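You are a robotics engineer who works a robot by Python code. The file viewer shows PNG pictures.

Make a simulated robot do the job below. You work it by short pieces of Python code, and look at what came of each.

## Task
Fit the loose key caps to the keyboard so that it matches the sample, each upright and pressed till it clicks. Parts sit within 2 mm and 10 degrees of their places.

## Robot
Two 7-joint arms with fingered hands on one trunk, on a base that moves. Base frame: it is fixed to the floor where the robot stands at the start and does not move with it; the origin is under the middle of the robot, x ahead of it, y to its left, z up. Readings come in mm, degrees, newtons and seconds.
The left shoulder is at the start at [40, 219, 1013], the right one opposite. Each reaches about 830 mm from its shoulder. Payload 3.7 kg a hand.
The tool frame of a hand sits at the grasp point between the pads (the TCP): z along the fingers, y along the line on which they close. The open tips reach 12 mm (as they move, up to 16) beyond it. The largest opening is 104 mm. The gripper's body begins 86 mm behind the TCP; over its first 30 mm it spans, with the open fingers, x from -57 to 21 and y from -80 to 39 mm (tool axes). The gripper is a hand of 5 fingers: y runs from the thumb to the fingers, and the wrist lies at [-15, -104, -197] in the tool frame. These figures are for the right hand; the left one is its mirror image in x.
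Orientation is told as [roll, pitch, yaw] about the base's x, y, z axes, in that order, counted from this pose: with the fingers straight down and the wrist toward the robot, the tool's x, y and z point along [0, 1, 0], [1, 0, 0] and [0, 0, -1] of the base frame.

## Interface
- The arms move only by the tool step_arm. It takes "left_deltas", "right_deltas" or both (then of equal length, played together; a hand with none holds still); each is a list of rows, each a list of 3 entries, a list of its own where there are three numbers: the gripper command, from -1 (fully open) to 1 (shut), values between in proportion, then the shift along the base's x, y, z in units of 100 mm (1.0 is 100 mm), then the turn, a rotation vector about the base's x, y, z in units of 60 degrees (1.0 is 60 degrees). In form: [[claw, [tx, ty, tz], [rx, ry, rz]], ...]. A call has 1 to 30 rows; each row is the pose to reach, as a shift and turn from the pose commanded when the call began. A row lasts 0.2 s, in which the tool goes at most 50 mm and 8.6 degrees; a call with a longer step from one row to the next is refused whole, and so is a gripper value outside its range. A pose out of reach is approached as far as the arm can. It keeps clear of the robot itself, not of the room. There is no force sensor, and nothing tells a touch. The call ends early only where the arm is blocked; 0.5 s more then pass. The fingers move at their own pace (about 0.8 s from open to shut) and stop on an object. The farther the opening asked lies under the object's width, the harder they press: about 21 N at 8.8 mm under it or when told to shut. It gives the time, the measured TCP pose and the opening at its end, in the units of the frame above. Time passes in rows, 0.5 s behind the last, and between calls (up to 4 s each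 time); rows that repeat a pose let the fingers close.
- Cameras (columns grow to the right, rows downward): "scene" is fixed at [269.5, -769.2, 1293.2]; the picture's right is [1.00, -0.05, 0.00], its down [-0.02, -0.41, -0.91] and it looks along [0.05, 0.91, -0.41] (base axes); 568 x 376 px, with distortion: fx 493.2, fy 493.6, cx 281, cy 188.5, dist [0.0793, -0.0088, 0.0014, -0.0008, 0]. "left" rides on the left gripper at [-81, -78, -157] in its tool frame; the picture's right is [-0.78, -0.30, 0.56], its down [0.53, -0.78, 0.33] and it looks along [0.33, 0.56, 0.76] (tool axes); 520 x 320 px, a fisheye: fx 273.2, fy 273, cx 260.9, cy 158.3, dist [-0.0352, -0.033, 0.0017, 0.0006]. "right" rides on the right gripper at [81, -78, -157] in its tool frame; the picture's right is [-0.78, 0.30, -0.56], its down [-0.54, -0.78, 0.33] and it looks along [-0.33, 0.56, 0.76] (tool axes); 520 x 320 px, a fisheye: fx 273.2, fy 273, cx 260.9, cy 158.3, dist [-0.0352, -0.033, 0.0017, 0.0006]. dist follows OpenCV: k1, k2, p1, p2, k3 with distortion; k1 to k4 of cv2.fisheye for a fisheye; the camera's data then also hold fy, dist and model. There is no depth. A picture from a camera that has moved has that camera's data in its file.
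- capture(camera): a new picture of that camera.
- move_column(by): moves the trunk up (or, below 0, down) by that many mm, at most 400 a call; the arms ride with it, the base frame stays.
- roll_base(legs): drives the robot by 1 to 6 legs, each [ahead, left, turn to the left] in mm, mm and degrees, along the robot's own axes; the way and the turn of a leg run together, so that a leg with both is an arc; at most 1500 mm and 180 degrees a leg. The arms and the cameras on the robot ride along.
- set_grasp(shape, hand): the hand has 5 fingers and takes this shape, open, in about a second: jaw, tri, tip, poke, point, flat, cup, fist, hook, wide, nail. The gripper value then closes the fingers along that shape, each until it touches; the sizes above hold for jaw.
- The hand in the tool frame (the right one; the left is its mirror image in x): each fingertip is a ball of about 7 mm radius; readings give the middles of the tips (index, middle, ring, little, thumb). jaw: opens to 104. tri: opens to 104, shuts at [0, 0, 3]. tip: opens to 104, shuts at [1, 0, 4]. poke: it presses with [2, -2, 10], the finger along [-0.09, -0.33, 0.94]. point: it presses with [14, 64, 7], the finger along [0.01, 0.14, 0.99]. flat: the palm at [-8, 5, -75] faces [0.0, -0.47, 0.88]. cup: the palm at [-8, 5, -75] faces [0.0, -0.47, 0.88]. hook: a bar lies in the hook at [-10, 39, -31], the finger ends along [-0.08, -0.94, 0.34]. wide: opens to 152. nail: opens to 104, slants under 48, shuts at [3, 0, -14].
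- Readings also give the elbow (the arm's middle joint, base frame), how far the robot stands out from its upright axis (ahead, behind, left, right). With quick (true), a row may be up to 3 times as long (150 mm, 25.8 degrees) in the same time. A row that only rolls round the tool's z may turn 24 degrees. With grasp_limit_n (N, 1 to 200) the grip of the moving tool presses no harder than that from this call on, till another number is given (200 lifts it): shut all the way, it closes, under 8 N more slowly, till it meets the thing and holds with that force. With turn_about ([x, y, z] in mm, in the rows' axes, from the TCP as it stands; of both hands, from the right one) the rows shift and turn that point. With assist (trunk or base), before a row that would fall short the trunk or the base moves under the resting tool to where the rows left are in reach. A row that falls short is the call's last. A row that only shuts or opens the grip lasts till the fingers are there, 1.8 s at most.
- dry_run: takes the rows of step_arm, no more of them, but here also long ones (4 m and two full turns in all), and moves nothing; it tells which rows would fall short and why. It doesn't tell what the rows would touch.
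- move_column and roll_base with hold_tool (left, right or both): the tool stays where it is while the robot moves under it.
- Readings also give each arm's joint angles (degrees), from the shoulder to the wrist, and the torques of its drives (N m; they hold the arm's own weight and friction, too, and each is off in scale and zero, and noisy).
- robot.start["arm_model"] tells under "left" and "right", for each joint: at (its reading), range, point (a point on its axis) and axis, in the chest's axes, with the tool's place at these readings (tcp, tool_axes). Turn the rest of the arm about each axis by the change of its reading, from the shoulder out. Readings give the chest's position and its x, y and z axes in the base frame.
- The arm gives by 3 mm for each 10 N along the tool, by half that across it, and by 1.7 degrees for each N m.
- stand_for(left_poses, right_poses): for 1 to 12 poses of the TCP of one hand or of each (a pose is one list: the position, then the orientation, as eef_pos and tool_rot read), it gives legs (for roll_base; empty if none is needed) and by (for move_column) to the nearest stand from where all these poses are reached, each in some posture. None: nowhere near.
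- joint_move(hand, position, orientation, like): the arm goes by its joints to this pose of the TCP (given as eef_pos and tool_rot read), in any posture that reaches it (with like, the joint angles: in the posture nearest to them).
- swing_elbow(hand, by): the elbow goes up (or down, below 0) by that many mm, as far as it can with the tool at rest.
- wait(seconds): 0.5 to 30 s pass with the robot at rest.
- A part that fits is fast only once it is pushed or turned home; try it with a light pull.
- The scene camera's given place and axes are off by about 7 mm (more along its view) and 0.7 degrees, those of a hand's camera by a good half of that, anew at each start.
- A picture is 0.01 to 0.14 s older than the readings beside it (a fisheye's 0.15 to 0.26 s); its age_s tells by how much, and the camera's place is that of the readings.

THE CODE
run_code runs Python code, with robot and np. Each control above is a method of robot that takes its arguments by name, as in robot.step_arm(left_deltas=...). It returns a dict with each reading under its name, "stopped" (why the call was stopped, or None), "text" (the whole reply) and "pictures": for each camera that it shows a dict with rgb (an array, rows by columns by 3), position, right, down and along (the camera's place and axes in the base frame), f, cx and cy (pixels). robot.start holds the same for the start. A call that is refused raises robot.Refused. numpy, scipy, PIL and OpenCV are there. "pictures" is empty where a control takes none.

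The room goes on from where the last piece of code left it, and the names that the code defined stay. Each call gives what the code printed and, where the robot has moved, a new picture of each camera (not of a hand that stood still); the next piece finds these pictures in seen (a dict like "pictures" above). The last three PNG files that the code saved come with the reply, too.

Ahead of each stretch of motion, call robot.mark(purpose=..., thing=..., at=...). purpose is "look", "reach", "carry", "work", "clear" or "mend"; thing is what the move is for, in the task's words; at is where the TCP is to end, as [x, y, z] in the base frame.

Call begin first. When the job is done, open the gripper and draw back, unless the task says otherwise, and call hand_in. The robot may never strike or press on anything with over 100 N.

Request:
begin()

```text
The code runs in /workdir/runs/start0.
time_s: 0.0
left_eef_pos: [444.5, 117.7, 1153.7]
left_tool_rot: [-0.1, 0.1, 0.0]
left_width: 103.6
left_shape: jaw
left_fingertips: [[-6.0, 58.6, 3.7], [10.6, 59.5, 3.8], [29.0, 60.3, 0.2], [43.2, 56.8, -19.3], [-0.4, -59.1, 1.8]]
left_joint angles: [118.8, 27.7, -60.8, 90.0, 82.0, -115.2, 58.7]
left_joint torques: [15.4, -1.39, 2.9, -2.06, -0.67, 0.68, -0.04]
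left_elbow: [287.9, 350.9, 1161.5]
right_eef_pos: [395.1, -257.0, 1107.8]
right_tool_rot: [0.1, 0.0, 0.0]
right_width: 103.7
right_shape: jaw
right_fingertips: [[5.4, 57.7, 3.0], [-10.6, 58.9, 3.7], [-27.6, 59.2, 0.2], [-43.2, 57.1, -19.3], [0.1, -59.3, 1.3]]
right_joint angles: [-0.1, 134.4, 34.7, 108.6, 120.3, -70.0, 40.2]
right_joint torques: [7.51, 5.86, 6.55, -4.07, -0.38, 0.42, -0.07]
right_elbow: [56.4, -437.2, 1243.9]
trunk travel left (down, up): [-250.0, 221.0]
robot x, y, heading: [3.0, 3.5, -0.2]
stands out: [520.0, 419.0, 428.0, 518.0]
chest position: [0.7, -1.3, 1011.6]
chest axes: [[1.0, 0.0, -0.0007], [0.0, 1.0, 0.0006], [0.0007, -0.0006, 1.0]]
at 0 s; pictures: scene, right, left
```

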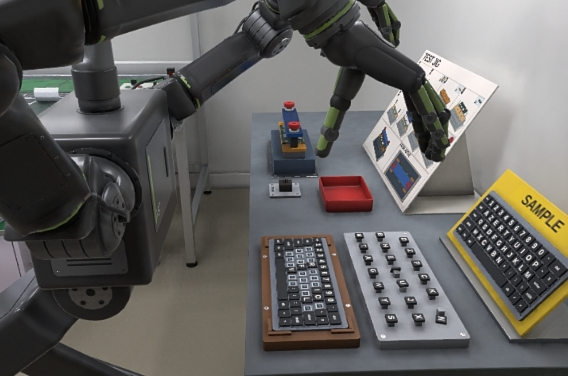

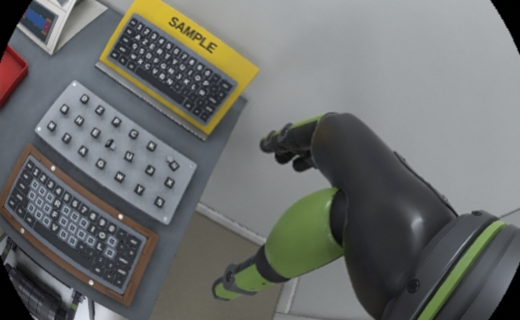

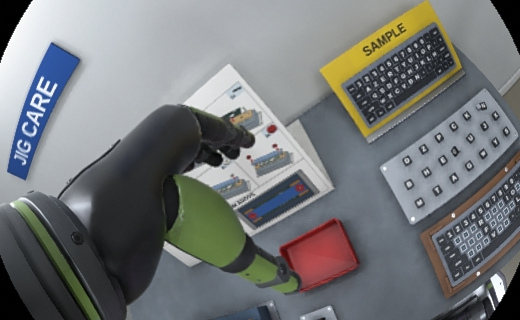

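```python
import numpy as np, cv2
from PIL import Image
S=robot.start
print(S.keys())
for k,v in S['pictures'].items():
    print(k,{a:(b if a!='rgb' else b.shape) for a,b in v.items()})
print(S['arm_model'])
def crop(img,box,sc,name):
    im=Image.fromarray(np.asarray(img)).crop(box)
    im=im.resize((int(im.width*sc),int(im.height*sc)),Image.LANCZOS); im.save(name); return im
crop(S['pictures']['scene']['rgb'],(240,160,568,376),4,'a.png')
crop(S['pictures']['right']['rgb'],(0,0,270,320),4,'b.png')
crop(S['pictures']['left']['rgb'],(300,0,520,320),4,'c.png')
```

```text
dict_keys(['stopped', 'text', 'time_s', 'left_eef_pos', 'left_tool_rot', 'left_width', 'left_shape', 'left_fingertips', 'left_joint angles', 'left_joint torques', 'left_elbow', 'right_eef_pos', 'right_tool_rot', 'right_width', 'right_shape', 'right_fingertips', 'right_joint angles', 'right_joint torques', 'right_elbow', 'trunk travel left (down, up)', 'robot x, y, heading', 'stands out', 'chest position', 'chest axes', 'pictures', 'arm_model'])
scene {'position': array([ 269.5, -769.2, 1293.2]), 'right': array([ 0.9985, -0.0546,  0.    ]), 'down': array([-0.0224, -0.4102, -0.9117]), 'along': array([ 0.0498,  0.9104, -0.4108]), 'f': 493.2, 'cx': 281.0, 'cy': 188.5, 'fy': 493.6, 'dist': array([ 0.0793, -0.0088,  0.0014, -0.0008,  0.    ]), 'model': 'radial', 'age_s': 0.077, 'rgb': (376, 568, 3)}
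right {'position': array([ 317.3, -174.7, 1265.5]), 'right': array([ 0.2963, -0.777 ,  0.5553]), 'down': array([-0.777 , -0.5344, -0.333 ]), 'along': array([ 0.5555, -0.3328, -0.7621]), 'f': 273.2, 'cx': 260.9, 'cy': 158.3, 'fy': 273.0, 'dist': array([-0.0352, -0.033 ,  0.0017,  0.0006]), 'model': 'fisheye', 'age_s': 0.235, 'rgb': (320, 520, 3)}
left {'position': array([ 366.2,   37.1, 1310.4]), 'right': array([-0.296 , -0.7761, -0.5568]), 'down': array([-0.7777,  0.5343, -0.3313]), 'along': array([ 0.5547,  0.335 , -0.7617]), 'f': 273.2, 'cx': 260.9, 'cy': 158.3, 'fy': 273.0, 'dist': array([-0.0352, -0.033 ,  0.0017,  0.0006]), 'model': 'fisheye', 'age_s': 0.184, 'rgb': (320, 520, 3)}
{'left': {'at': [118.83, 27.72, -60.81, 90.01, 82.04, -115.17, 58.69], 'range': [[-66.0, 170.0], [-23.0, 147.0], [-147.0, 147.0], [2.0, 144.0], [-164.0, 164.0], [-115.0, 115.0], [-172.0, 172.0]], 'point': [[39.3, 151.3, 0.5], [39.3, 219.8, 0.5], [113.1, 264.1, 41.1], [287.7, 352.0, 148.4], [314.4, 288.9, 215.4], [338.3, 135.1, 339.5], [371.4, 135.1, 295.6]], 'axis': [[0.0, -1.0, 0.0006], [-0.4827, 0.0006, 0.8758], [-0.7753, -0.4654, -0.427], [0.6201, -0.4322, -0.6547], [-0.12, 0.7725, -0.6236], [-0.6819, -0.5206, -0.5137], [-0.602, 0.0005, 0.7985]], 'slides': [False, False, False, False, False, False, False], 'tcp': [442.8, 119.9, 142.3], 'tool_axes': [[-0.0005, 1.0, -0.0011], [1.0, 0.0005, 0.0002], [0.0002, -0.0011, -1.0]]}, 'right': {'at': [-0.14, 134.44, 34.74, 108.65, 120.31, -70.01, 40.16], 'range': [[-66.0, 170.0], [-23.0, 147.0], [-147.0, 147.0], [2.0, 144.0], [-164.0, 164.0], [-115.0, 115.0], [-172.0, 172.0]], 'point': [[39.3, -150.0, 0.7], [39.3, -218.5, 0.8], [39.5, -286.4, 67.4], [56.2, -436.8, 231.1], [134.5, -391.0, 261.9], [289.6, -270.2, 293.7], [322.7, -270.2, 249.8]], 'axis':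 [[0.0, -1.0, 0.0006], [-1.0, 0.0, 0.0019], [0.0013, -0.7135, 0.7006], [-0.5688, 0.5757, 0.5874], [0.7789, 0.6065, 0.1598], [0.5151, -0.764, 0.3885], [0.6024, 0.0003, -0.7982]], 'slides': [False, False, False, False, False, False, False], 'tcp': [394.1, -255.2, 96.6], 'tool_axes': [[-0.0005, 1.0, 0.0], [1.0, 0.0005, 0.0007], [0.0007, 0.0, -1.0]]}}
at 0 s; pictures: a.png, b.png, c.png
```

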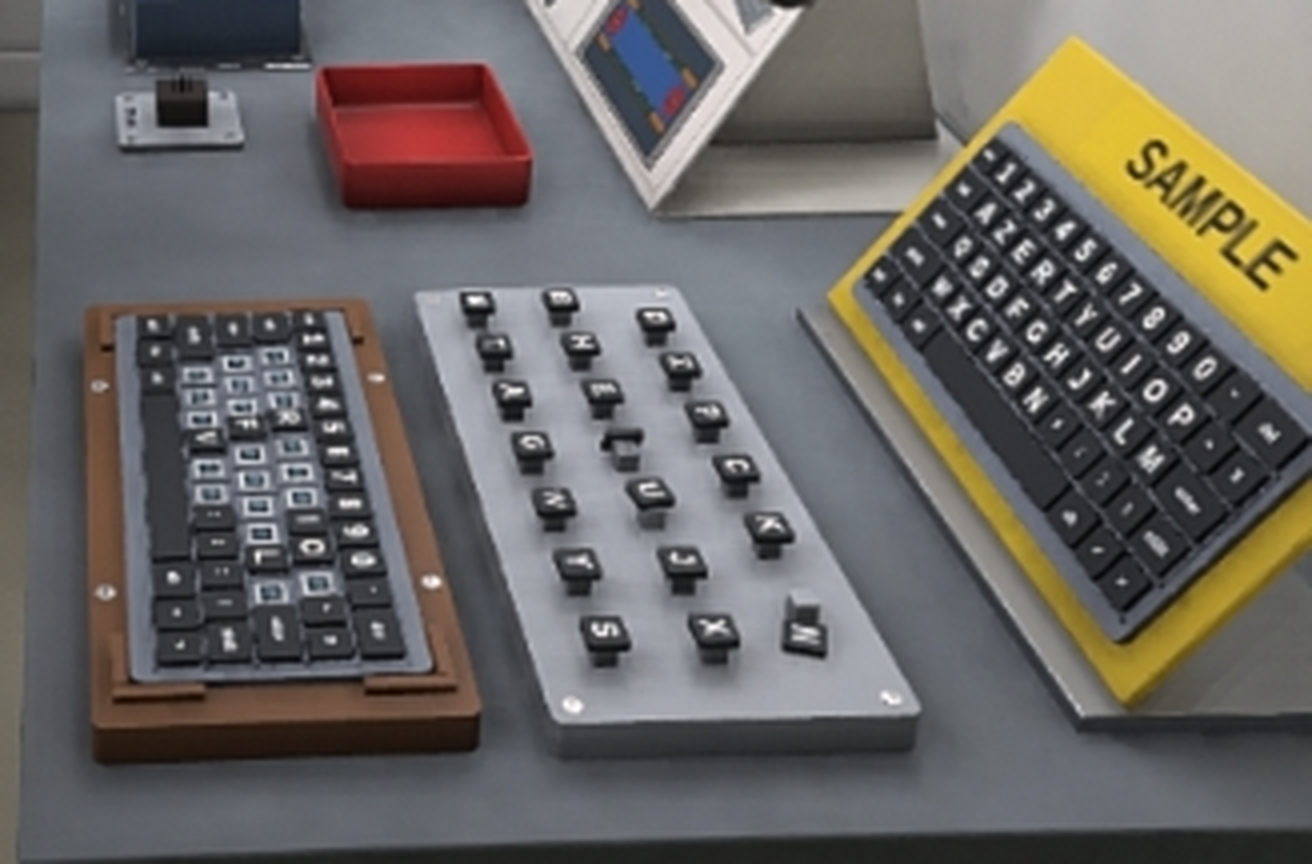

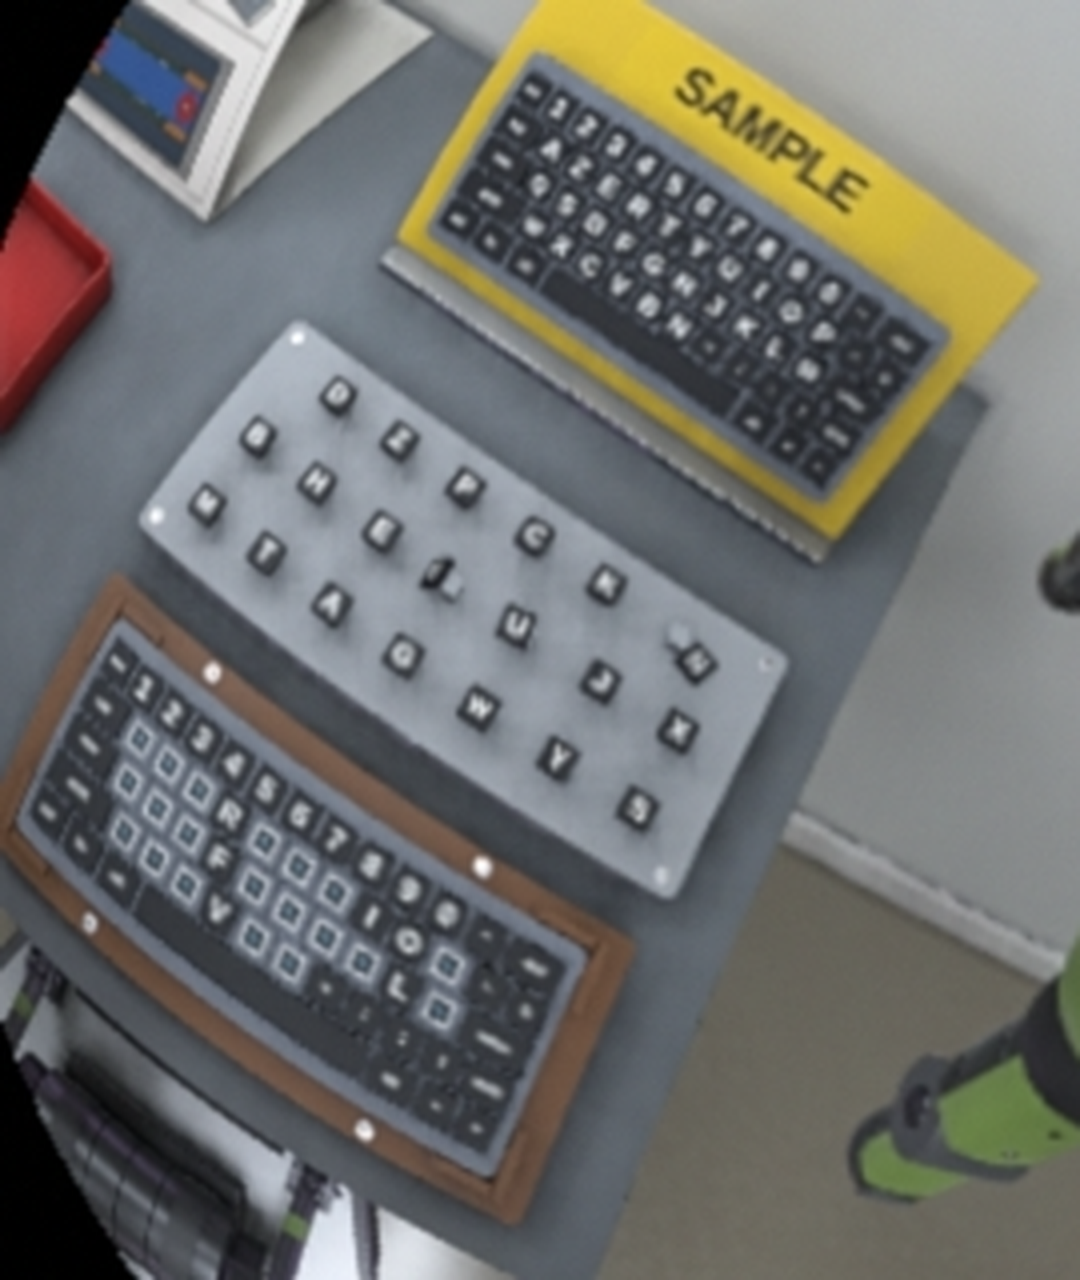

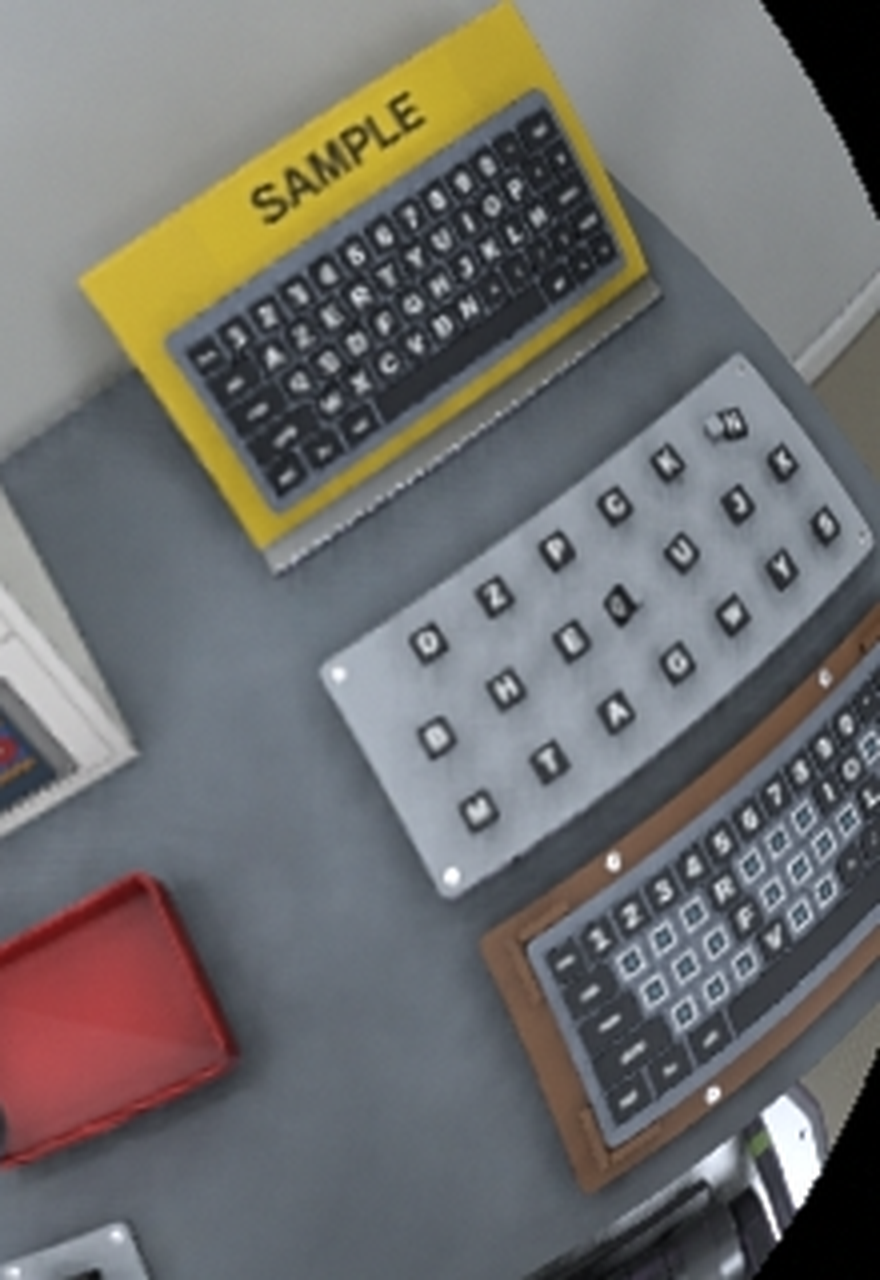

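```python
from scipy.spatial.transform import Rotation as Rot
from scipy.optimize import least_squares
import pickle, copy
def camR(c):
    R=np.array([c['right'],c['down'],c['along']],float)
    U,_,Vt=np.linalg.svd(R); return U@Vt
def proj(c,P):
    P=np.asarray(P,float); sh=P.shape
    Q=(P.reshape(-1,3)-c['position'])@camR(c).T
    d=c['dist']
    if c['model']=='fisheye':
        r=np.hypot(Q[:,0],Q[:,1])+1e-12; th=np.arctan2(r,Q[:,2])
        td=th*(1+d[0]*th**2+d[1]*th**4+d[2]*th**6+d[3]*th**8)
        x=Q[:,0]/r*td; y=Q[:,1]/r*td
    else:
        a=Q[:,0]/Q[:,2]; b=Q[:,1]/Q[:,2]; r2=a*a+b*b
        k=1+d[0]*r2+d[1]*r2**2+d[4]*r2**3
        x=a*k+2*d[2]*a*b+d[3]*(r2+2*a*a); y=b*k+d[2]*(r2+2*b*b)+2*d[3]*a*b
    return np.stack([c['f']*x+c['cx'],c['fy']*y+c['cy']],-1).reshape(sh[:-1]+(2,))
def ray(c,uv):
    uv=np.asarray(uv,float); sh=uv.shape; uv=uv.reshape(-1,2)
    x=(uv[:,0]-c['cx'])/c['f']; y=(uv[:,1]-c['cy'])/c['fy']; d=c['dist']
    if c['model']=='fisheye':
        td=np.hypot(x,y)+1e-12; th=td.copy()
        for _ in range(15):
            f=th*(1+d[0]*th**2+d[1]*th**4+d[2]*th**6+d[3]*th**8)-td
            g=1+3*d[0]*th**2+5*d[1]*th**4+7*d[2]*th**6+9*d[3]*th**8
            th=th-f/g
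        v=np.stack([x/td*np.sin(th),y/td*np.sin(th),np.cos(th)],-1)
    else:
        K=np.array([[c['f'],0,c['cx']],[0,c['fy'],c['cy']],[0,0,1]])
        p=cv2.undistortPoints(uv.reshape(-1,1,2),K,np.array(d)).reshape(-1,2)
        v=np.c_[p,np.ones(len(p))]; v/=np.linalg.norm(v,axis=1)[:,None]
    return (v@camR(c)).reshape(sh[:-1]+(3,))
def onz(c,uv,z):
    v=ray(c,uv); t=(z-c['position'][2])/v[...,2]; return c['position']+v*t[...,None]
def tri(obs):
    A=np.zeros((3,3)); b=np.zeros(3)
    for c,uv in obs:
        v=ray(c,uv); M=np.eye(3)-np.outer(v,v); A+=M; b+=M@c['position']
    P=np.linalg.solve(A,b)
    return P,[np.round(proj(c,P)-uv,1) for c,uv in obs]
def ortho(c,z,xr,yr,res=0.25,interp=cv2.INTER_CUBIC):
    # picture: up = +x, right = -y
    xs=np.arange(xr[1],xr[0],-res); ys=np.arange(yr[1],yr[0],-res)
    X,Y=np.meshgrid(xs,ys,indexing='ij')
    uv=proj(c,np.stack([X,Y,np.full_like(X,z)],-1)).astype(np.float32)
    return cv2.remap(np.ascontiguousarray(c['rgb']),uv[...,0],uv[...,1],interp)
P0=S['pictures']; cs,cr,cl=P0['scene'],P0['right'],P0['left']
def sp(x,y): return np.array([240+x/4-.5,160+y/4-.5])
def rp(x,y): return np.array([x/4-.5,y/4-.5])
def lp(x,y): return np.array([300+x/4-.5,y/4-.5])
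pts={'tray_fl':[(cs,sp(663,292)),(cr,rp(297,337)),(cl,lp(338,674))],
'tray_nl':[(cs,sp(434,298)),(cr,rp(156,515)),(cl,lp(451,876))],
'tray_fr':[(cs,sp(890,698)),(cr,rp(766,663)),(cl,lp(742,370))],
'tray_nr':[(cs,sp(573,705)),(cr,rp(661,875)),(cl,lp(864,539))],
'jig_fl':[(cs,sp(376,378)),(cr,rp(212,672)),(cl,lp(614,861))],
'jig_nl':[(cs,sp(99,386)),(cr,rp(90,923)),(cl,lp(713,1094))],
'jig_fr':[(cs,sp(431,581)),(cr,rp(483,866)),(cl,lp(825,678))],
'jig_nr':[(cs,sp(105,592)),(cr,rp(365,1130))],
'S':[(cs,sp(604,630)),(cr,rp(638,808)),(cl,lp(825,526))],
'M':[(cs,sp(477,301)),(cr,rp(206,505)),(cl,lp(478,811))],
'D':[(cs,sp(655,319)),(cr,rp(338,396)),(cl,lp(428,642))],
'K':[(cs,sp(769,524)),(cr,rp(606,584)),(cl,lp(668,463))],
'N':[(cs,sp(805,635)),(cr,rp(697,663)),(cl,lp(732,423))],
'U':[(cs,sp(650,491)),(cr,rp(517,625)),(cl,lp(682,553))],
'R':[(cs,sp(287,416)),(cr,rp(229,814)),(cl,lp(724,888))],
'V':[(cs,sp(206,438)),(cr,rp(219,911)),(cl,lp(773,940))],
'O':[(cs,sp(311,546)),(cr,rp(409,941)),(cl,lp(851,770))],
}
for k,o in pts.items():
    P,r=tri(o); print(k,P.round(1),r)
```

```text
tray_fl [538.6  28.1 836.7] [array([-3.8,  0.6]), array([ 3.2, -2. ]), array([-0.9,  0.3])]
tray_nl [430.8  27.  838. ] [array([-3.9,  0.1]), array([ 2.8, -2.6]), array([-0.6,  0.2])]
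tray_fr [ 537.8 -245.9  835.4] [array([-4.1,  0.3]), array([ 3.3, -1.3]), array([-0.8,  0.8])]
tray_nr [ 429.3 -246.   836.7] [array([-4.6, -0.2]), array([ 3.3, -1.7]), array([-0.9,  0.4])]
jig_fl [394.2 -40.1 838.1] [array([-3.6, -0.2]), array([ 2.8, -2.3]), array([-0.6,  0.4])]
jig_nl [274.8 -41.1 839.5] [array([-3.3, -0.6]), array([ 1.6, -2.5]), array([-0.1, -0. ])]
jig_fr [ 394.1 -179.2  837.5] [array([-3.7, -0.2]), array([ 2.8, -2.1]), array([-0.5,  0.5])]
jig_nr [ 274.4 -178.4  837.2] [array([-3.5, -0.4]), array([ 1.4, -2.6])]
S [ 446.1 -222.7  847.6] [array([-3.8,  0.3]), array([ 2.7, -2.2]), array([-0.4,  0.6])]
M [446.1   4.  848.7] [array([-3.7,  0.3]), array([ 3. , -2.8]), array([-0.4,  0.5])]
D [522.5 -14.5 847.5] [array([-3.5,  0.5]), array([ 3.2, -2.3]), array([-0.6,  0.8])]
K [ 522.2 -166.   847.7] [array([-4.1,  0.6]), array([ 3.3, -2. ]), array([-0.7,  0.6])]
N [ 519.  -217.3  838.2] [array([-3.9,  0.6]), array([ 2.9, -2.1]), array([-0.4,  0.7])]
U [ 484.3 -143.   847.7] [array([-3.8,  0.4]), array([ 3. , -2.2]), array([-0.6,  0.6])]
R [351.7 -79.3 845.8] [array([-3.4, -0.3]), array([ 2.7, -2.6]), array([-0.3,  0.7])]
V [317.  -92.4 844.9] [array([-3.6, -0.3]), array([ 2. , -2.8]), array([-0.1,  0.1])]
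O [ 351.4 -165.9  844.9] [array([-3.5, -0.3]), array([ 2.4, -2.4]), array([-0.3,  0.4])]
at 0 s; pictures: none, as the robot has not moved
```

```python
def save(a,name): Image.fromarray(np.asarray(a)).save(name)
save(ortho(cr,847,(255,560),(-270,50),0.28),'a.png')
save(ortho(cs,847,(255,560),(-270,50),0.28),'b.png')
a=crop(cs['rgb'],(370,250,460,340),8,'c.png')
b=crop(cr['rgb'],(90,125,150,175),12,'c.png')
c=crop(cl['rgb'],(435,90,500,170),9,'c.png')
W=Image.new('RGB',(720*2+585,720)); W.paste(a,(0,0)); W.paste(b,(720,0)); W.paste(c,(1440,0)); W.save('c.png')
```

```text
at 0 s; pictures: a.png, b.png
```

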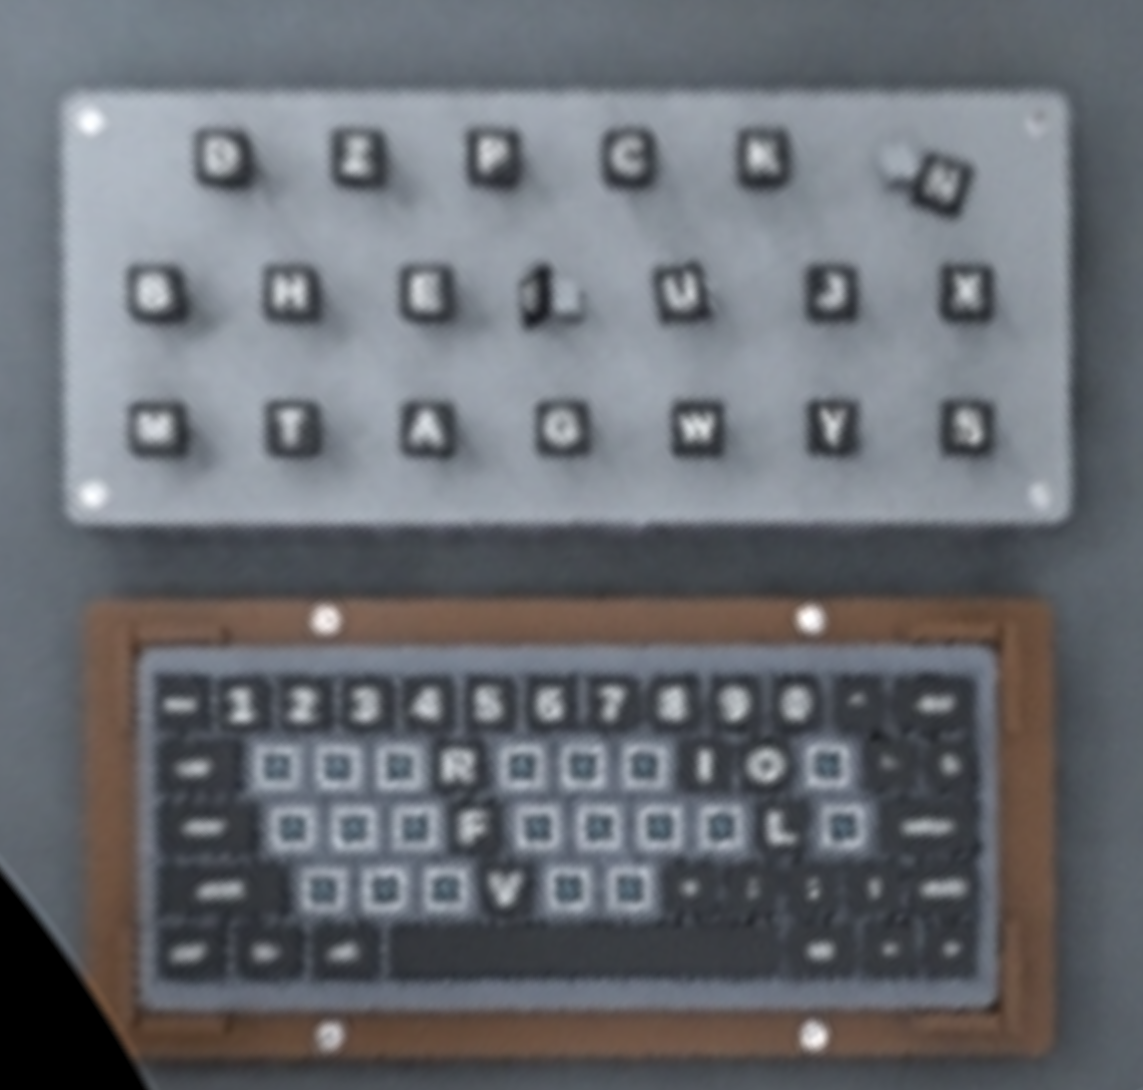

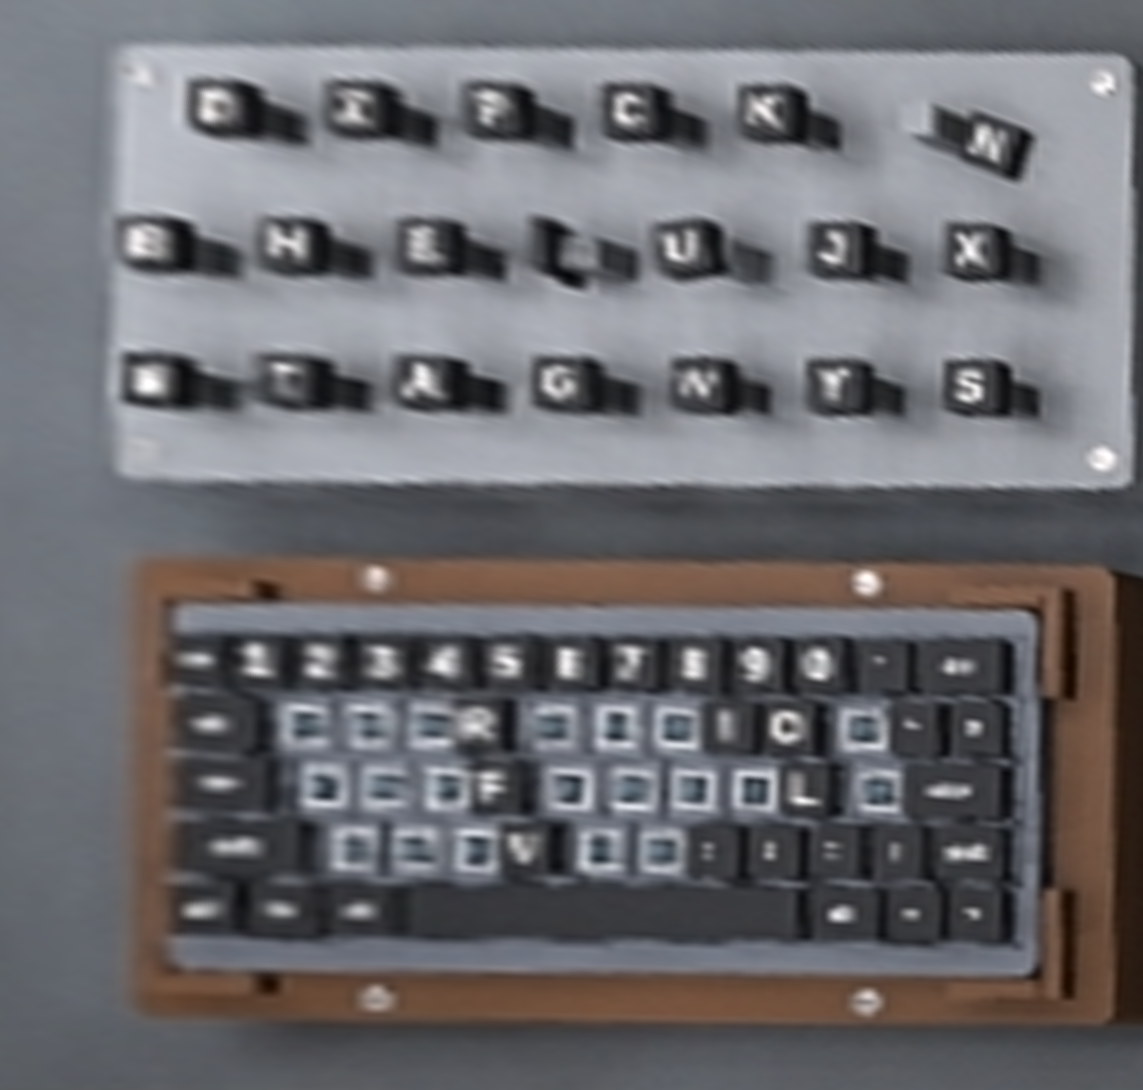

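View /workdir/runs/start0/c.png

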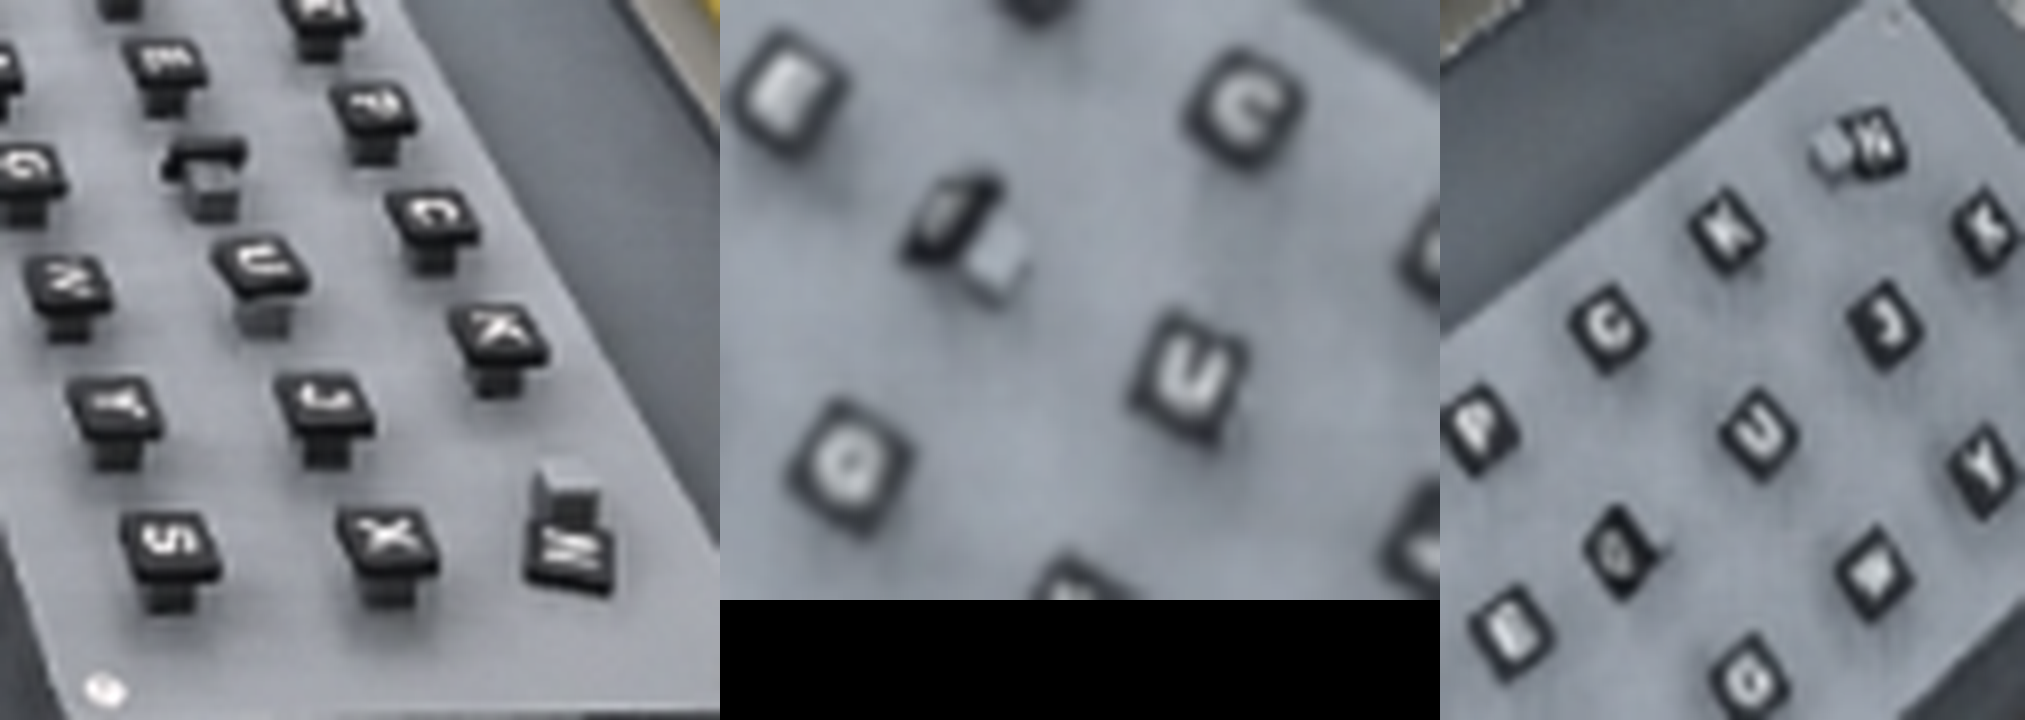

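```python
R0=np.array([[0,1,0],[1,0,0],[0,0,-1.]]).T
def Rtool(rpy): return Rot.from_euler('xyz',rpy,degrees=True).as_matrix()@R0
def dry(hand,poses):
    p0=np.array(S[hand+'_eef_pos']); r0=Rot.from_euler('xyz',S[hand+'_tool_rot'],degrees=True)
    rows=[]
    for p in poses:
        rv=(Rot.from_euler('xyz',p[3:],degrees=True)*r0.inv()).as_rotvec(degrees=True)
        rows.append([0,list((np.array(p[:3])-p0)/100),list(rv/60)])
    r=robot.dry_run(**{hand+'_deltas':rows}); print(r['text'])
dry('right',[[446,-110,900,0,0,0],[446,4,850,0,0,0],[522,-14,850,0,0,0],[522,-220,850,0,0,0],[446,-222,850,0,0,0],[334,-190,850,0,0,0],[317,-125,850,0,0,0],[317,-40,850,0,0,0],[351,-25,850,0,0,0]])
print(robot.stand_for(right_poses=[[446,4,850,0,0,0],[522,-14,850,0,0,0],[522,-220,850,0,0,0],[334,-190,850,0,0,0],[317,-125,850,0,0,0],[317,-40,850,0,0,0],[351,-25,850,0,0,0],[484,-95,845,-50,0,0]])['text'])
```

```text
right hand would fall short: row 2, 3, 4, 6, 7, 8, 9 (row 2: joint 1, 2 at its end (1 is at the shoulder); short by 87.0 mm and 0.0 degrees; another posture of the arm reaches the last pose; with assist the robot looks for a place from which the rows are in reach)
right fingertips at the last pose, as now bent (base frame): [[409.0, -18.0, 848.0], [410.0, -35.0, 847.0], [410.0, -52.0, 851.0], [408.0, -67.0, 870.0], [292.0, -24.0, 849.0]]
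legs: []
by: -100.0
at 0 s; pictures: scene
```

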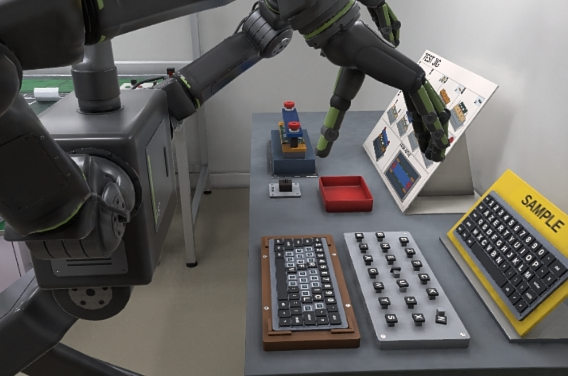

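```python
AM=S['arm_model']
def fk(hand,q,chest=None,allp=False):
    m=AM[hand]; R=np.eye(3); t=np.zeros(3); pts=[]
    for i in range(7):
        a=np.array(m['axis'][i]); a=a/np.linalg.norm(a); p=np.array(m['point'][i])
        pts.append(R@p+t)
        Ri=Rot.from_rotvec(a*np.radians(q[i]-m['at'][i])).as_matrix()
        t=t+R@(p-Ri@p); R=R@Ri
    ch=np.array(S['chest position']) if chest is None else np.array(chest)
    P=R@np.array(m['tcp'])+t+ch; T=R@np.array(m['tool_axes']).T
    return (P,T,np.array(pts)+ch) if allp else (P,T)
def ik(hand,pose,q0,chest=None,w=0.02):
    rg=np.array(AM[hand]['range']); Rt=Rtool(pose[3:]); mid=rg.mean(1); half=(rg[:,1]-rg[:,0])/2
    def f(q):
        P,T=fk(hand,q,chest)
        return np.r_[(P-pose[:3]),Rot.from_matrix(T@Rt.T).as_rotvec(degrees=True)*3,w*30*((q-mid)/half)**4]
    r=least_squares(f,np.clip(q0,rg[:,0]+.1,rg[:,1]-.1),bounds=(rg[:,0],rg[:,1]),max_nfev=60)
    return r.x,np.linalg.norm(r.fun[:6]),np.min(np.minimum(r.x-rg[:,0],rg[:,1]-r.x))
rng=np.random.default_rng(0)
def sols(hand,pose,chest=None,n=14):
    rg=np.array(AM[hand]['range']); out=[]
    for i in range(n):
        q,e,m=ik(hand,np.array(pose,float),rng.uniform(rg[:,0],rg[:,1])*.9 if i else np.array(AM[hand]['at']),chest)
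        if e<1 and not any(np.abs(q-o[0]).max()<25 for o in out): out.append((q,m,fk(hand,q,chest,True)[2][3]))
    return out
for dz in (-100,0,100,200):
  ch=np.array(S['chest position'])+[0,0,dz]
  for yaw in (0,45,90):
    for q,m,e in sols('right',[334,-80,850,0,0,yaw],ch,8):
        print(dz,yaw,q.round(0),round(m),e.round(0))
```

```text
-100 0 [-41. 146.  77. 137.  92. -78. 101.] 1 [ 223. -380. 1117.]
-100 0 [ 158.   27. -122.  137.   98.  -60.   99.] 7 [ 160. -349. 1177.]
-100 0 [-41. 146.  76. 137. -88.  78. -79.] 1 [ 223. -380. 1117.]
-100 0 [132.  35. -97. 137. -90.  84. -79.] 7 [ 243. -385. 1093.]
-100 45 [-36. 133.  64. 135. 102. -49.  41.] 9 [ 182. -441. 1091.]
-100 45 [ -30.  135.   57.  135.  -75.   43. -140.] 9 [ 168. -431. 1112.]
-100 45 [ 152.   44. -125.  135.  -74.   42. -141.] 9 [ 163. -428. 1118.]
-100 45 [ 91.  45. -57. 135.  88. -87.  45.] 9 [ 276. -432.  926.]
-100 45 [ 112.   50.  -80.  135.  -87.   71. -135.] 9 [ 240. -452.  996.]
-100 90 [-47. 132.  66. 120. 138. -52. -32.] 15 [ 210. -442. 1063.]
-100 90 [ 90.  47. -62. 120. 113. -78. -12.] 24 [ 270. -439.  924.]
-100 90 [ 130.   49. -110.  120.  -45.   54.  150.] 22 [ 215. -446. 1051.]
0 0 [ 118.   31. -106.  144.   69.  -84.  115.] 0 [ 292. -367. 1139.]
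0 45 [-47. 136.  53. 142.  70. -40.  62.] 2 [ 223. -428. 1167.]
0 45 [ -47.  136.   52.  142. -110.   40. -118.] 2 [ 223. -427. 1169.]
0 90 [-52. 135.  53. 126. 129. -36. -35.] 12 [ 232. -434. 1147.]
0 90 [ 81.  51. -72. 126. 102. -67. -17.] 18 [ 252. -454.  984.]
100 0 [  94.   30. -112.  142.   43.  -92.  117.] 2 [ 324. -361. 1126.]
100 0 [   5.   -8.  -31.  142.  155.  115. -167.] 0 [  83. -165.  802.]
100 45 [  78.   52.  -94.  140. -134.   62. -128.] 4 [ 247. -456. 1068.]
100 45 [ 34.  40. -46. 140.  44. -87.  27.] 4 [ 192. -412.  910.]
100 90 [-63. 140.  42. 125. 117. -20. -35.] 3 [ 271. -411. 1216.]
100 90 [ 64.  51. -73. 125.  87. -61. -22.] 19 [ 235. -454. 1023.]
100 90 [ 50.  47. -56. 125. -97.  72. 157.] 15 [ 223. -439.  972.]
200 0 [ -9.   1. -31. 133. -21. -91.  23.] 11 [   9. -216.  896.]
200 0 [  69.   32. -111.  133. -160.   92.  -71.] 4 [ 297. -374. 1108.]
200 0 [  58.   35. -100.  133.   16.  -95.  100.] 11 [ 270. -385. 1068.]
200 45 [ 11.  35. -40. 131.  29. -76.  11.] 13 [ 108. -389.  952.]
200 45 [  -5.    5.  -16.  131. -160.   91.  159.] 4 [  32. -244.  896.]
200 45 [  54.   50.  -90.  131. -151.   57. -134.] 13 [ 217. -451. 1085.]
200 90 [ 43.  47. -68. 117.  75. -59. -31.] 27 [ 204. -439. 1051.]
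200 90 [  30.   41.  -50.  117. -109.   70.  145.] 27 [ 175. -417. 1003.]
200 90 [ 20.  32. -36. 117.  65. -82. -40.] 27 [ 148. -380.  960.]
at 0 s; pictures: none, as the robot has not moved
```

```python
import time
t0=time.time()
work=[[446,4,850,0,0,0],[522,-14,850,0,0,0],[522,-220,850,0,0,0],[446,-222,850,0,0,0],[334,-190,850,0,0,0],[317,-125,850,0,0,0],[317,-40,850,0,0,0],[351,-25,850,0,0,0]]
for dx in (-100,-170):
 for dy in (0,100):
  for dz in (-100,0,100,200):
    ch=np.array(S['chest position'])+[dx,dy,dz]
    for q,m,e in sols('right',[400,-100,850,0,0,0],ch,6):
        ms=[];qq=q
        for p in work:
            qq,er,mm=ik('right',np.array(p,float),qq,ch); ms.append(mm if er<1.5 else -er)
        if min(ms)>8: print(dx,dy,dz,q.round(0),e.round(0),np.round(min(ms)))
print(time.time()-t0)
```

```text
-100 0 -100 [101.  35. -78. 107.  69. -93.  70.] [ 206. -383.  969.] 18.0
-100 0 -100 [ 118.   35.  -99.  107. -102.   79. -106.] [ 182. -385. 1036.] 18.0
-100 0 0 [101.  37. -96. 113.  62. -79.  80.] [ 202. -393. 1061.] 12.0
-100 0 100 [ 71.  36. -79. 112.  40. -84.  74.] [ 195. -390. 1027.] 13.0
-100 0 100 [ 100.   33. -115.  112. -129.   65.  -87.] [ 214. -376. 1153.] 13.0
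-100 0 200 [  79.   33. -107.  104. -146.   66.  -89.] [ 210. -375. 1152.] 9.0
-100 0 200 [ 17.   0. -20. 104.  -6. -86.  20.] [  53. -215.  916.] 21.0
-100 0 200 [ 33.  23. -48. 104.  12. -84.  49.] [ 113. -332.  971.] 21.0
-100 100 -100 [113.  52. -93. 111.  77. -80.  60.] [ 136. -356.  996.] 16.0
-100 100 0 [ 76.  51. -66. 116.  56. -87.  59.] [ 148. -356.  970.] 10.0
-100 100 0 [  85.   53.  -76.  116. -122.   82. -118.] [ 145. -362.  998.] 10.0
-100 100 100 [ 52.  48. -55. 115.  39. -83.  55.] [ 124. -344.  982.] 11.0
-100 100 100 [  85.   53.  -96.  115. -133.   67. -108.] [ 144. -362. 1092.] 11.0
-100 100 200 [ 15.  11. -10. 108.   7. -84.  13.] [  41. -179.  917.] 19.0
-100 100 200 [ 54.  49. -76. 108.  31. -66.  66.] [ 122. -348. 1088.] 19.0
-170 0 -100 [ 103.   30.  -83.   90. -111.   85. -119.] [ 148. -359.  979.] 20.0
-170 0 0 [ 112.   28. -114.   96. -108.   61. -105.] [ 140. -355. 1112.] 25.0
-170 0 0 [  49.   -5.  -15.   96.   -1. -109.   15.] [ 123. -190.  822.] 21.0
-170 0 100 [  77.   31.  -84.   95. -135.   74. -112.] [ 145. -367. 1051.] 24.0
-170 0 100 [ 73.  31. -79.  95.  43. -77.  65.] [ 142. -365. 1034.] 24.0
-170 0 200 [  80.   27. -106.   88. -138.   57.  -98.] [ 155. -349. 1156.] 16.0
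-170 0 200 [ 55.  27. -70.  88.  28. -71.  60.] [ 114. -346. 1053.] 17.0
-170 100 -100 [114.  44. -99.  94.  79. -73.  53.] [  94. -324. 1008.] 31.0
-170 100 -100 [  75.   32.  -40.   94.   47. -105.   37.] [ 141. -275.  855.] 31.0
-170 100 0 [ 69.  40. -53.  99.  48. -89.  45.] [ 110. -311.  931.] 25.0
-170 100 0 [  99.   46.  -96.   99. -115.   68. -121.] [ 101. -335. 1048.] 12.0
-170 100 100 [ 35.   6.  -7.  98.   6. -95.   8.] [  68. -153.  866.] 26.0
-170 100 100 [ 72.  45. -77.  98.  47. -69.  56.] [  97. -331. 1042.] 26.0
-170 100 200 [ 65.  43. -85.  91.  39. -57.  62.] [  95. -320. 1111.] 33.0
29.82186484336853
at 0 s; pictures: none, as the robot has not moved
```

```python
ch=np.array(S['chest position'])+[-160,0,100]
hov=np.array([410,-190,935,0,0,0.])
qh,e,m=ik('right',hov,np.array([73,31,-79,95,43,-77,65.]),ch); print(qh.round(),e,m)
q0=np.array(S['right_joint angles'])
for s in np.linspace(0,1,6):
    P,T,pts=fk('right',q0+(qh-q0)*s,ch,True); print(P.round(),T[:,2].round(2),pts[3].round(),pts[5].round())
for p in [[484,-100,845,30,0,0],[484,-100,845,55,0,0],[334,-32,850,-25,0,0],[334,-32,850,-55,0,0],[334,-32,850,25,0,0],[334,-32,850,55,0,0],[519,-217,842,0,0,-17]]:
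    q,e,m=ik('right',np.array(p,float),qh,ch); print(p,q.round(),round(e,1),round(m),Rtool(p[3:])[:,2].round(2))
```

```text
[ 86.  45. -81.  99.  58. -75.  56.] 0.005826152144866354 40.05930070497509
[ 235. -257. 1209.] [ 0.  0. -1.] [-103. -438. 1343.] [ 130. -272. 1406.]
[ 242. -400. 1176.] [ 0.11  0.19 -0.98] [-144. -502. 1257.] [ 117. -418. 1361.]
[ 264. -452. 1080.] [ 0.11  0.34 -0.93] [-128. -534. 1159.] [ 142. -488. 1265.]
[ 315. -403.  988.] [ 0.02  0.41 -0.91] [ -60. -531. 1086.] [ 209. -458. 1177.]
[ 370. -296.  939.] [-0.06  0.3  -0.95] [  34. -494. 1065.] [ 278. -348. 1136.]
[ 410. -190.  935.] [-0.  0. -1.] [ 119. -429. 1100.] [ 306. -205. 1132.]
[484, -100, 845, 30, 0, 0] [ 66.  33. -69.  74.  65. -45.  50.] 0.0 56 [ 0.    0.5  -0.87]
[484, -100, 845, 55, 0, 0] [ 55.  34. -59.  68.  98. -32.  25.] 0.0 57 [ 0.    0.82 -0.57]
[334, -32, 850, -25, 0, 0] [  96.    6. -111.   95.   56.  -92.   85.] 0.0 23 [ 0.   -0.42 -0.91]
[334, -32, 850, -55, 0, 0] [  93.  -13. -121.   75.   58. -106.   71.] 0.0 9 [ 0.   -0.82 -0.57]
[334, -32, 850, 25, 0, 0] [ 64.  38. -76. 113.  39. -64.  86.] 0.0 31 [ 0.    0.42 -0.91]
[334, -32, 850, 55, 0, 0] [ 43.  45. -61. 109.  45. -31.  82.] 0.0 35 [ 0.    0.82 -0.57]
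[519, -217, 842, 0, 0, -17] [ 76.  28. -77.  63.  46. -68.  58.] 0.0 47 [ 0.  0. -1.]
at 0 s; pictures: none, as the robot has not moved
```

```python
LOG=[]
def brief(r,hand='right'):
    print('t',r['time_s'],'stop',r['stopped'],'pos',r[hand+'_eef_pos'],'rot',r[hand+'_tool_rot'],'w',r[hand+'_width'])
    print('  tips',r[hand+'_fingertips'],'q',r[hand+'_joint angles'])
robot.mark(purpose='reach',thing='key cap S',at=[410,-190,935])
r=robot.roll_base(legs=[[-160,0,0]]); print(r['text'])
if not r['stopped']:
    r=robot.move_column(by=100); brief(r)
    r=robot.set_grasp(shape='tip',hand='right'); brief(r)
    r=robot.joint_move(hand='right',position=[410,-190,935],orientation=[0,0,0],like=[float(v) for v in qh]); print(r['text'])
```

```text
time_s: 2.0
left_eef_pos: [283.6, 118.2, 1153.5]
left_tool_rot: [0.0, 0.1, 0.0]
left_width: 103.6
left_shape: jaw
left_fingertips: [[-6.0, 58.6, 3.7], [10.6, 59.5, 3.8], [29.0, 60.3, 0.2], [43.2, 56.8, -19.3], [-0.4, -59.1, 1.8]]
left_joint angles: [118.9, 27.7, -60.8, 90.0, 82.1, -115.2, 58.7]
left_joint torques: [15.07, -0.89, 2.92, -2.0, -0.71, 0.72, -0.05]
left_elbow: [128.6, 350.5, 1162.6]
right_eef_pos: [234.3, -256.5, 1107.3]
right_tool_rot: [0.1, 0.0, 0.0]
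right_width: 103.5
right_shape: jaw
right_fingertips: [[5.4, 57.7, 3.0], [-10.6, 58.9, 3.7], [-27.6, 59.2, 0.2], [-43.2, 57.1, -19.3], [0.1, -59.3, 1.3]]
right_joint angles: [-0.1, 134.5, 34.8, 108.7, 120.4, -70.0, 40.2]
right_joint torques: [7.25, 5.44, 6.39, -4.16, -0.4, 0.46, -0.06]
right_elbow: [-102.3, -437.7, 1241.7]
trunk travel left (down, up): [-250.0, 221.0]
robot x, y, heading: [-159.9, -0.5, -0.0]
stands out: [520.0, 419.0, 427.0, 518.0]
chest position: [-160.2, -1.0, 1012.9]
chest axes: [[1.0, 0.0, -0.0005], [0.0, 1.0, 0.0006], [0.0005, -0.0006, 1.0]]
t 3.8 stop None pos [236.6, -257.1, 1206.5] rot [0.1, 0.1, 0.0] w 103.5
  tips [[5.4, 57.7, 3.0], [-10.6, 58.9, 3.7], [-27.6, 59.2, 0.2], [-43.2, 57.1, -19.3], [0.1, -59.3, 1.3]] q [-0.1, 134.4, 34.7, 108.7, 120.3, -69.9, 40.2]
t 4.7 stop None pos [235.5, -255.7, 1207.3] rot [0.1, 0.1, 0.0] w 103.5
  tips [[1.4, 57.7, 3.0], [-9.1, -4.2, -43.5], [-24.5, -7.8, -50.0], [-37.1, -8.5, -56.1], [0.1, -59.3, 1.3]] q [-0.1, 134.5, 34.7, 108.7, 120.4, -70.0, 40.2]
time_s: 9.3
left_eef_pos: [284.5, 119.0, 1253.5]
left_tool_rot: [-0.1, 0.1, 0.0]
left_width: 103.6
left_shape: jaw
left_fingertips: [[-6.0, 58.6, 3.7], [10.6, 59.5, 3.8], [29.0, 60.3, 0.2], [43.2, 56.8, -19.3], [-0.4, -59.1, 1.8]]
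left_joint angles: [119.5, 27.5, -60.9, 89.4, 82.4, -115.4, 58.5]
left_joint torques: [15.22, -1.44, 3.07, -2.01, -0.68, 0.67, -0.07]
left_elbow: [127.0, 349.5, 1261.5]
right_eef_pos: [410.4, -190.3, 935.0]
right_tool_rot: [0.1, -0.1, 0.1]
right_width: 103.9
right_shape: tip
right_fingertips: [[-0.1, 58.1, 1.4], [-9.0, -4.6, -46.8], [-24.5, -6.9, -54.8], [-35.5, -7.8, -61.5], [-0.6, -59.7, 1.8]]
right_joint angles: [85.4, 44.9, -79.2, 99.7, 57.6, -76.1, 56.0]
right_joint torques: [18.63, -0.16, 10.41, 1.26, -0.44, 0.23, -0.01]
right_elbow: [118.3, -429.2, 1095.7]
trunk travel left (down, up): [-350.0, 121.0]
robot x, y, heading: [-159.8, -0.5, -0.0]
stands out: [638.0, 375.0, 427.0, 500.0]
chest position: [-159.0, -0.7, 1108.9]
chest axes: [[1.0, 0.0001, -0.0022], [-0.0001, 1.0, 0.0005], [0.0022, -0.0005, 1.0]]
at 9 s; pictures: scene, right, left
```

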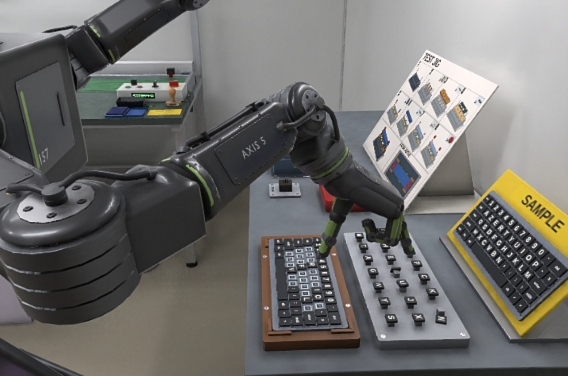

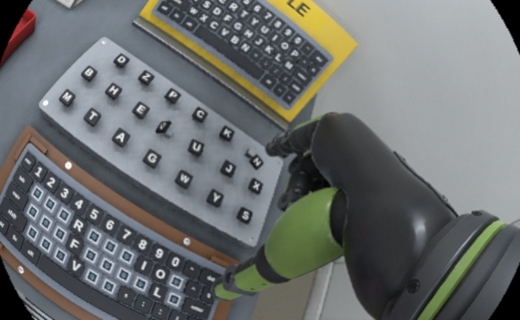

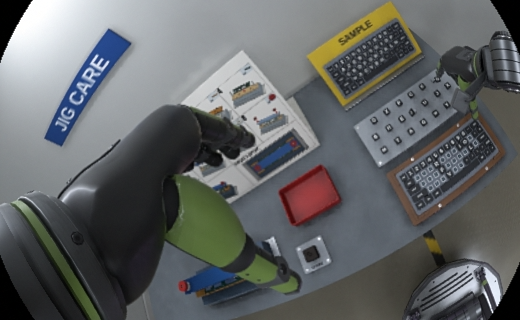

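```python
VIEWS=[]
def keep(tag,r,pics=None):
    pics=pics or seen
    VIEWS.append(dict(tag=tag,r={k:v for k,v in r.items() if k not in('pictures','arm_model')},pics={k:dict(v) for k,v in pics.items()}))
keep('start',S,S['pictures']); keep('hover',r)
c1=seen['right']; print({a:b for a,b in c1.items() if a!='rgb'})
save(ortho(c1,847,(265,550),(-265,40),0.25),'a.png')
crop(c1['rgb'],(10,140,240,320),6,'b.png')
crop(c1['rgb'],(130,90,330,310),6,'c.png')
```

```text
{'position': array([ 331.4, -108.6, 1092. ]), 'right': array([ 0.2968, -0.7774,  0.5546]), 'down': array([-0.7749, -0.5354, -0.3359]), 'along': array([ 0.5581, -0.3301, -0.7613]), 'f': 273.2, 'cx': 260.9, 'cy': 158.3, 'fy': 273.0, 'dist': array([-0.0352, -0.033 ,  0.0017,  0.0006]), 'model': 'fisheye', 'age_s': 0.254}
at 9 s; pictures: a.png, b.png, c.png
```

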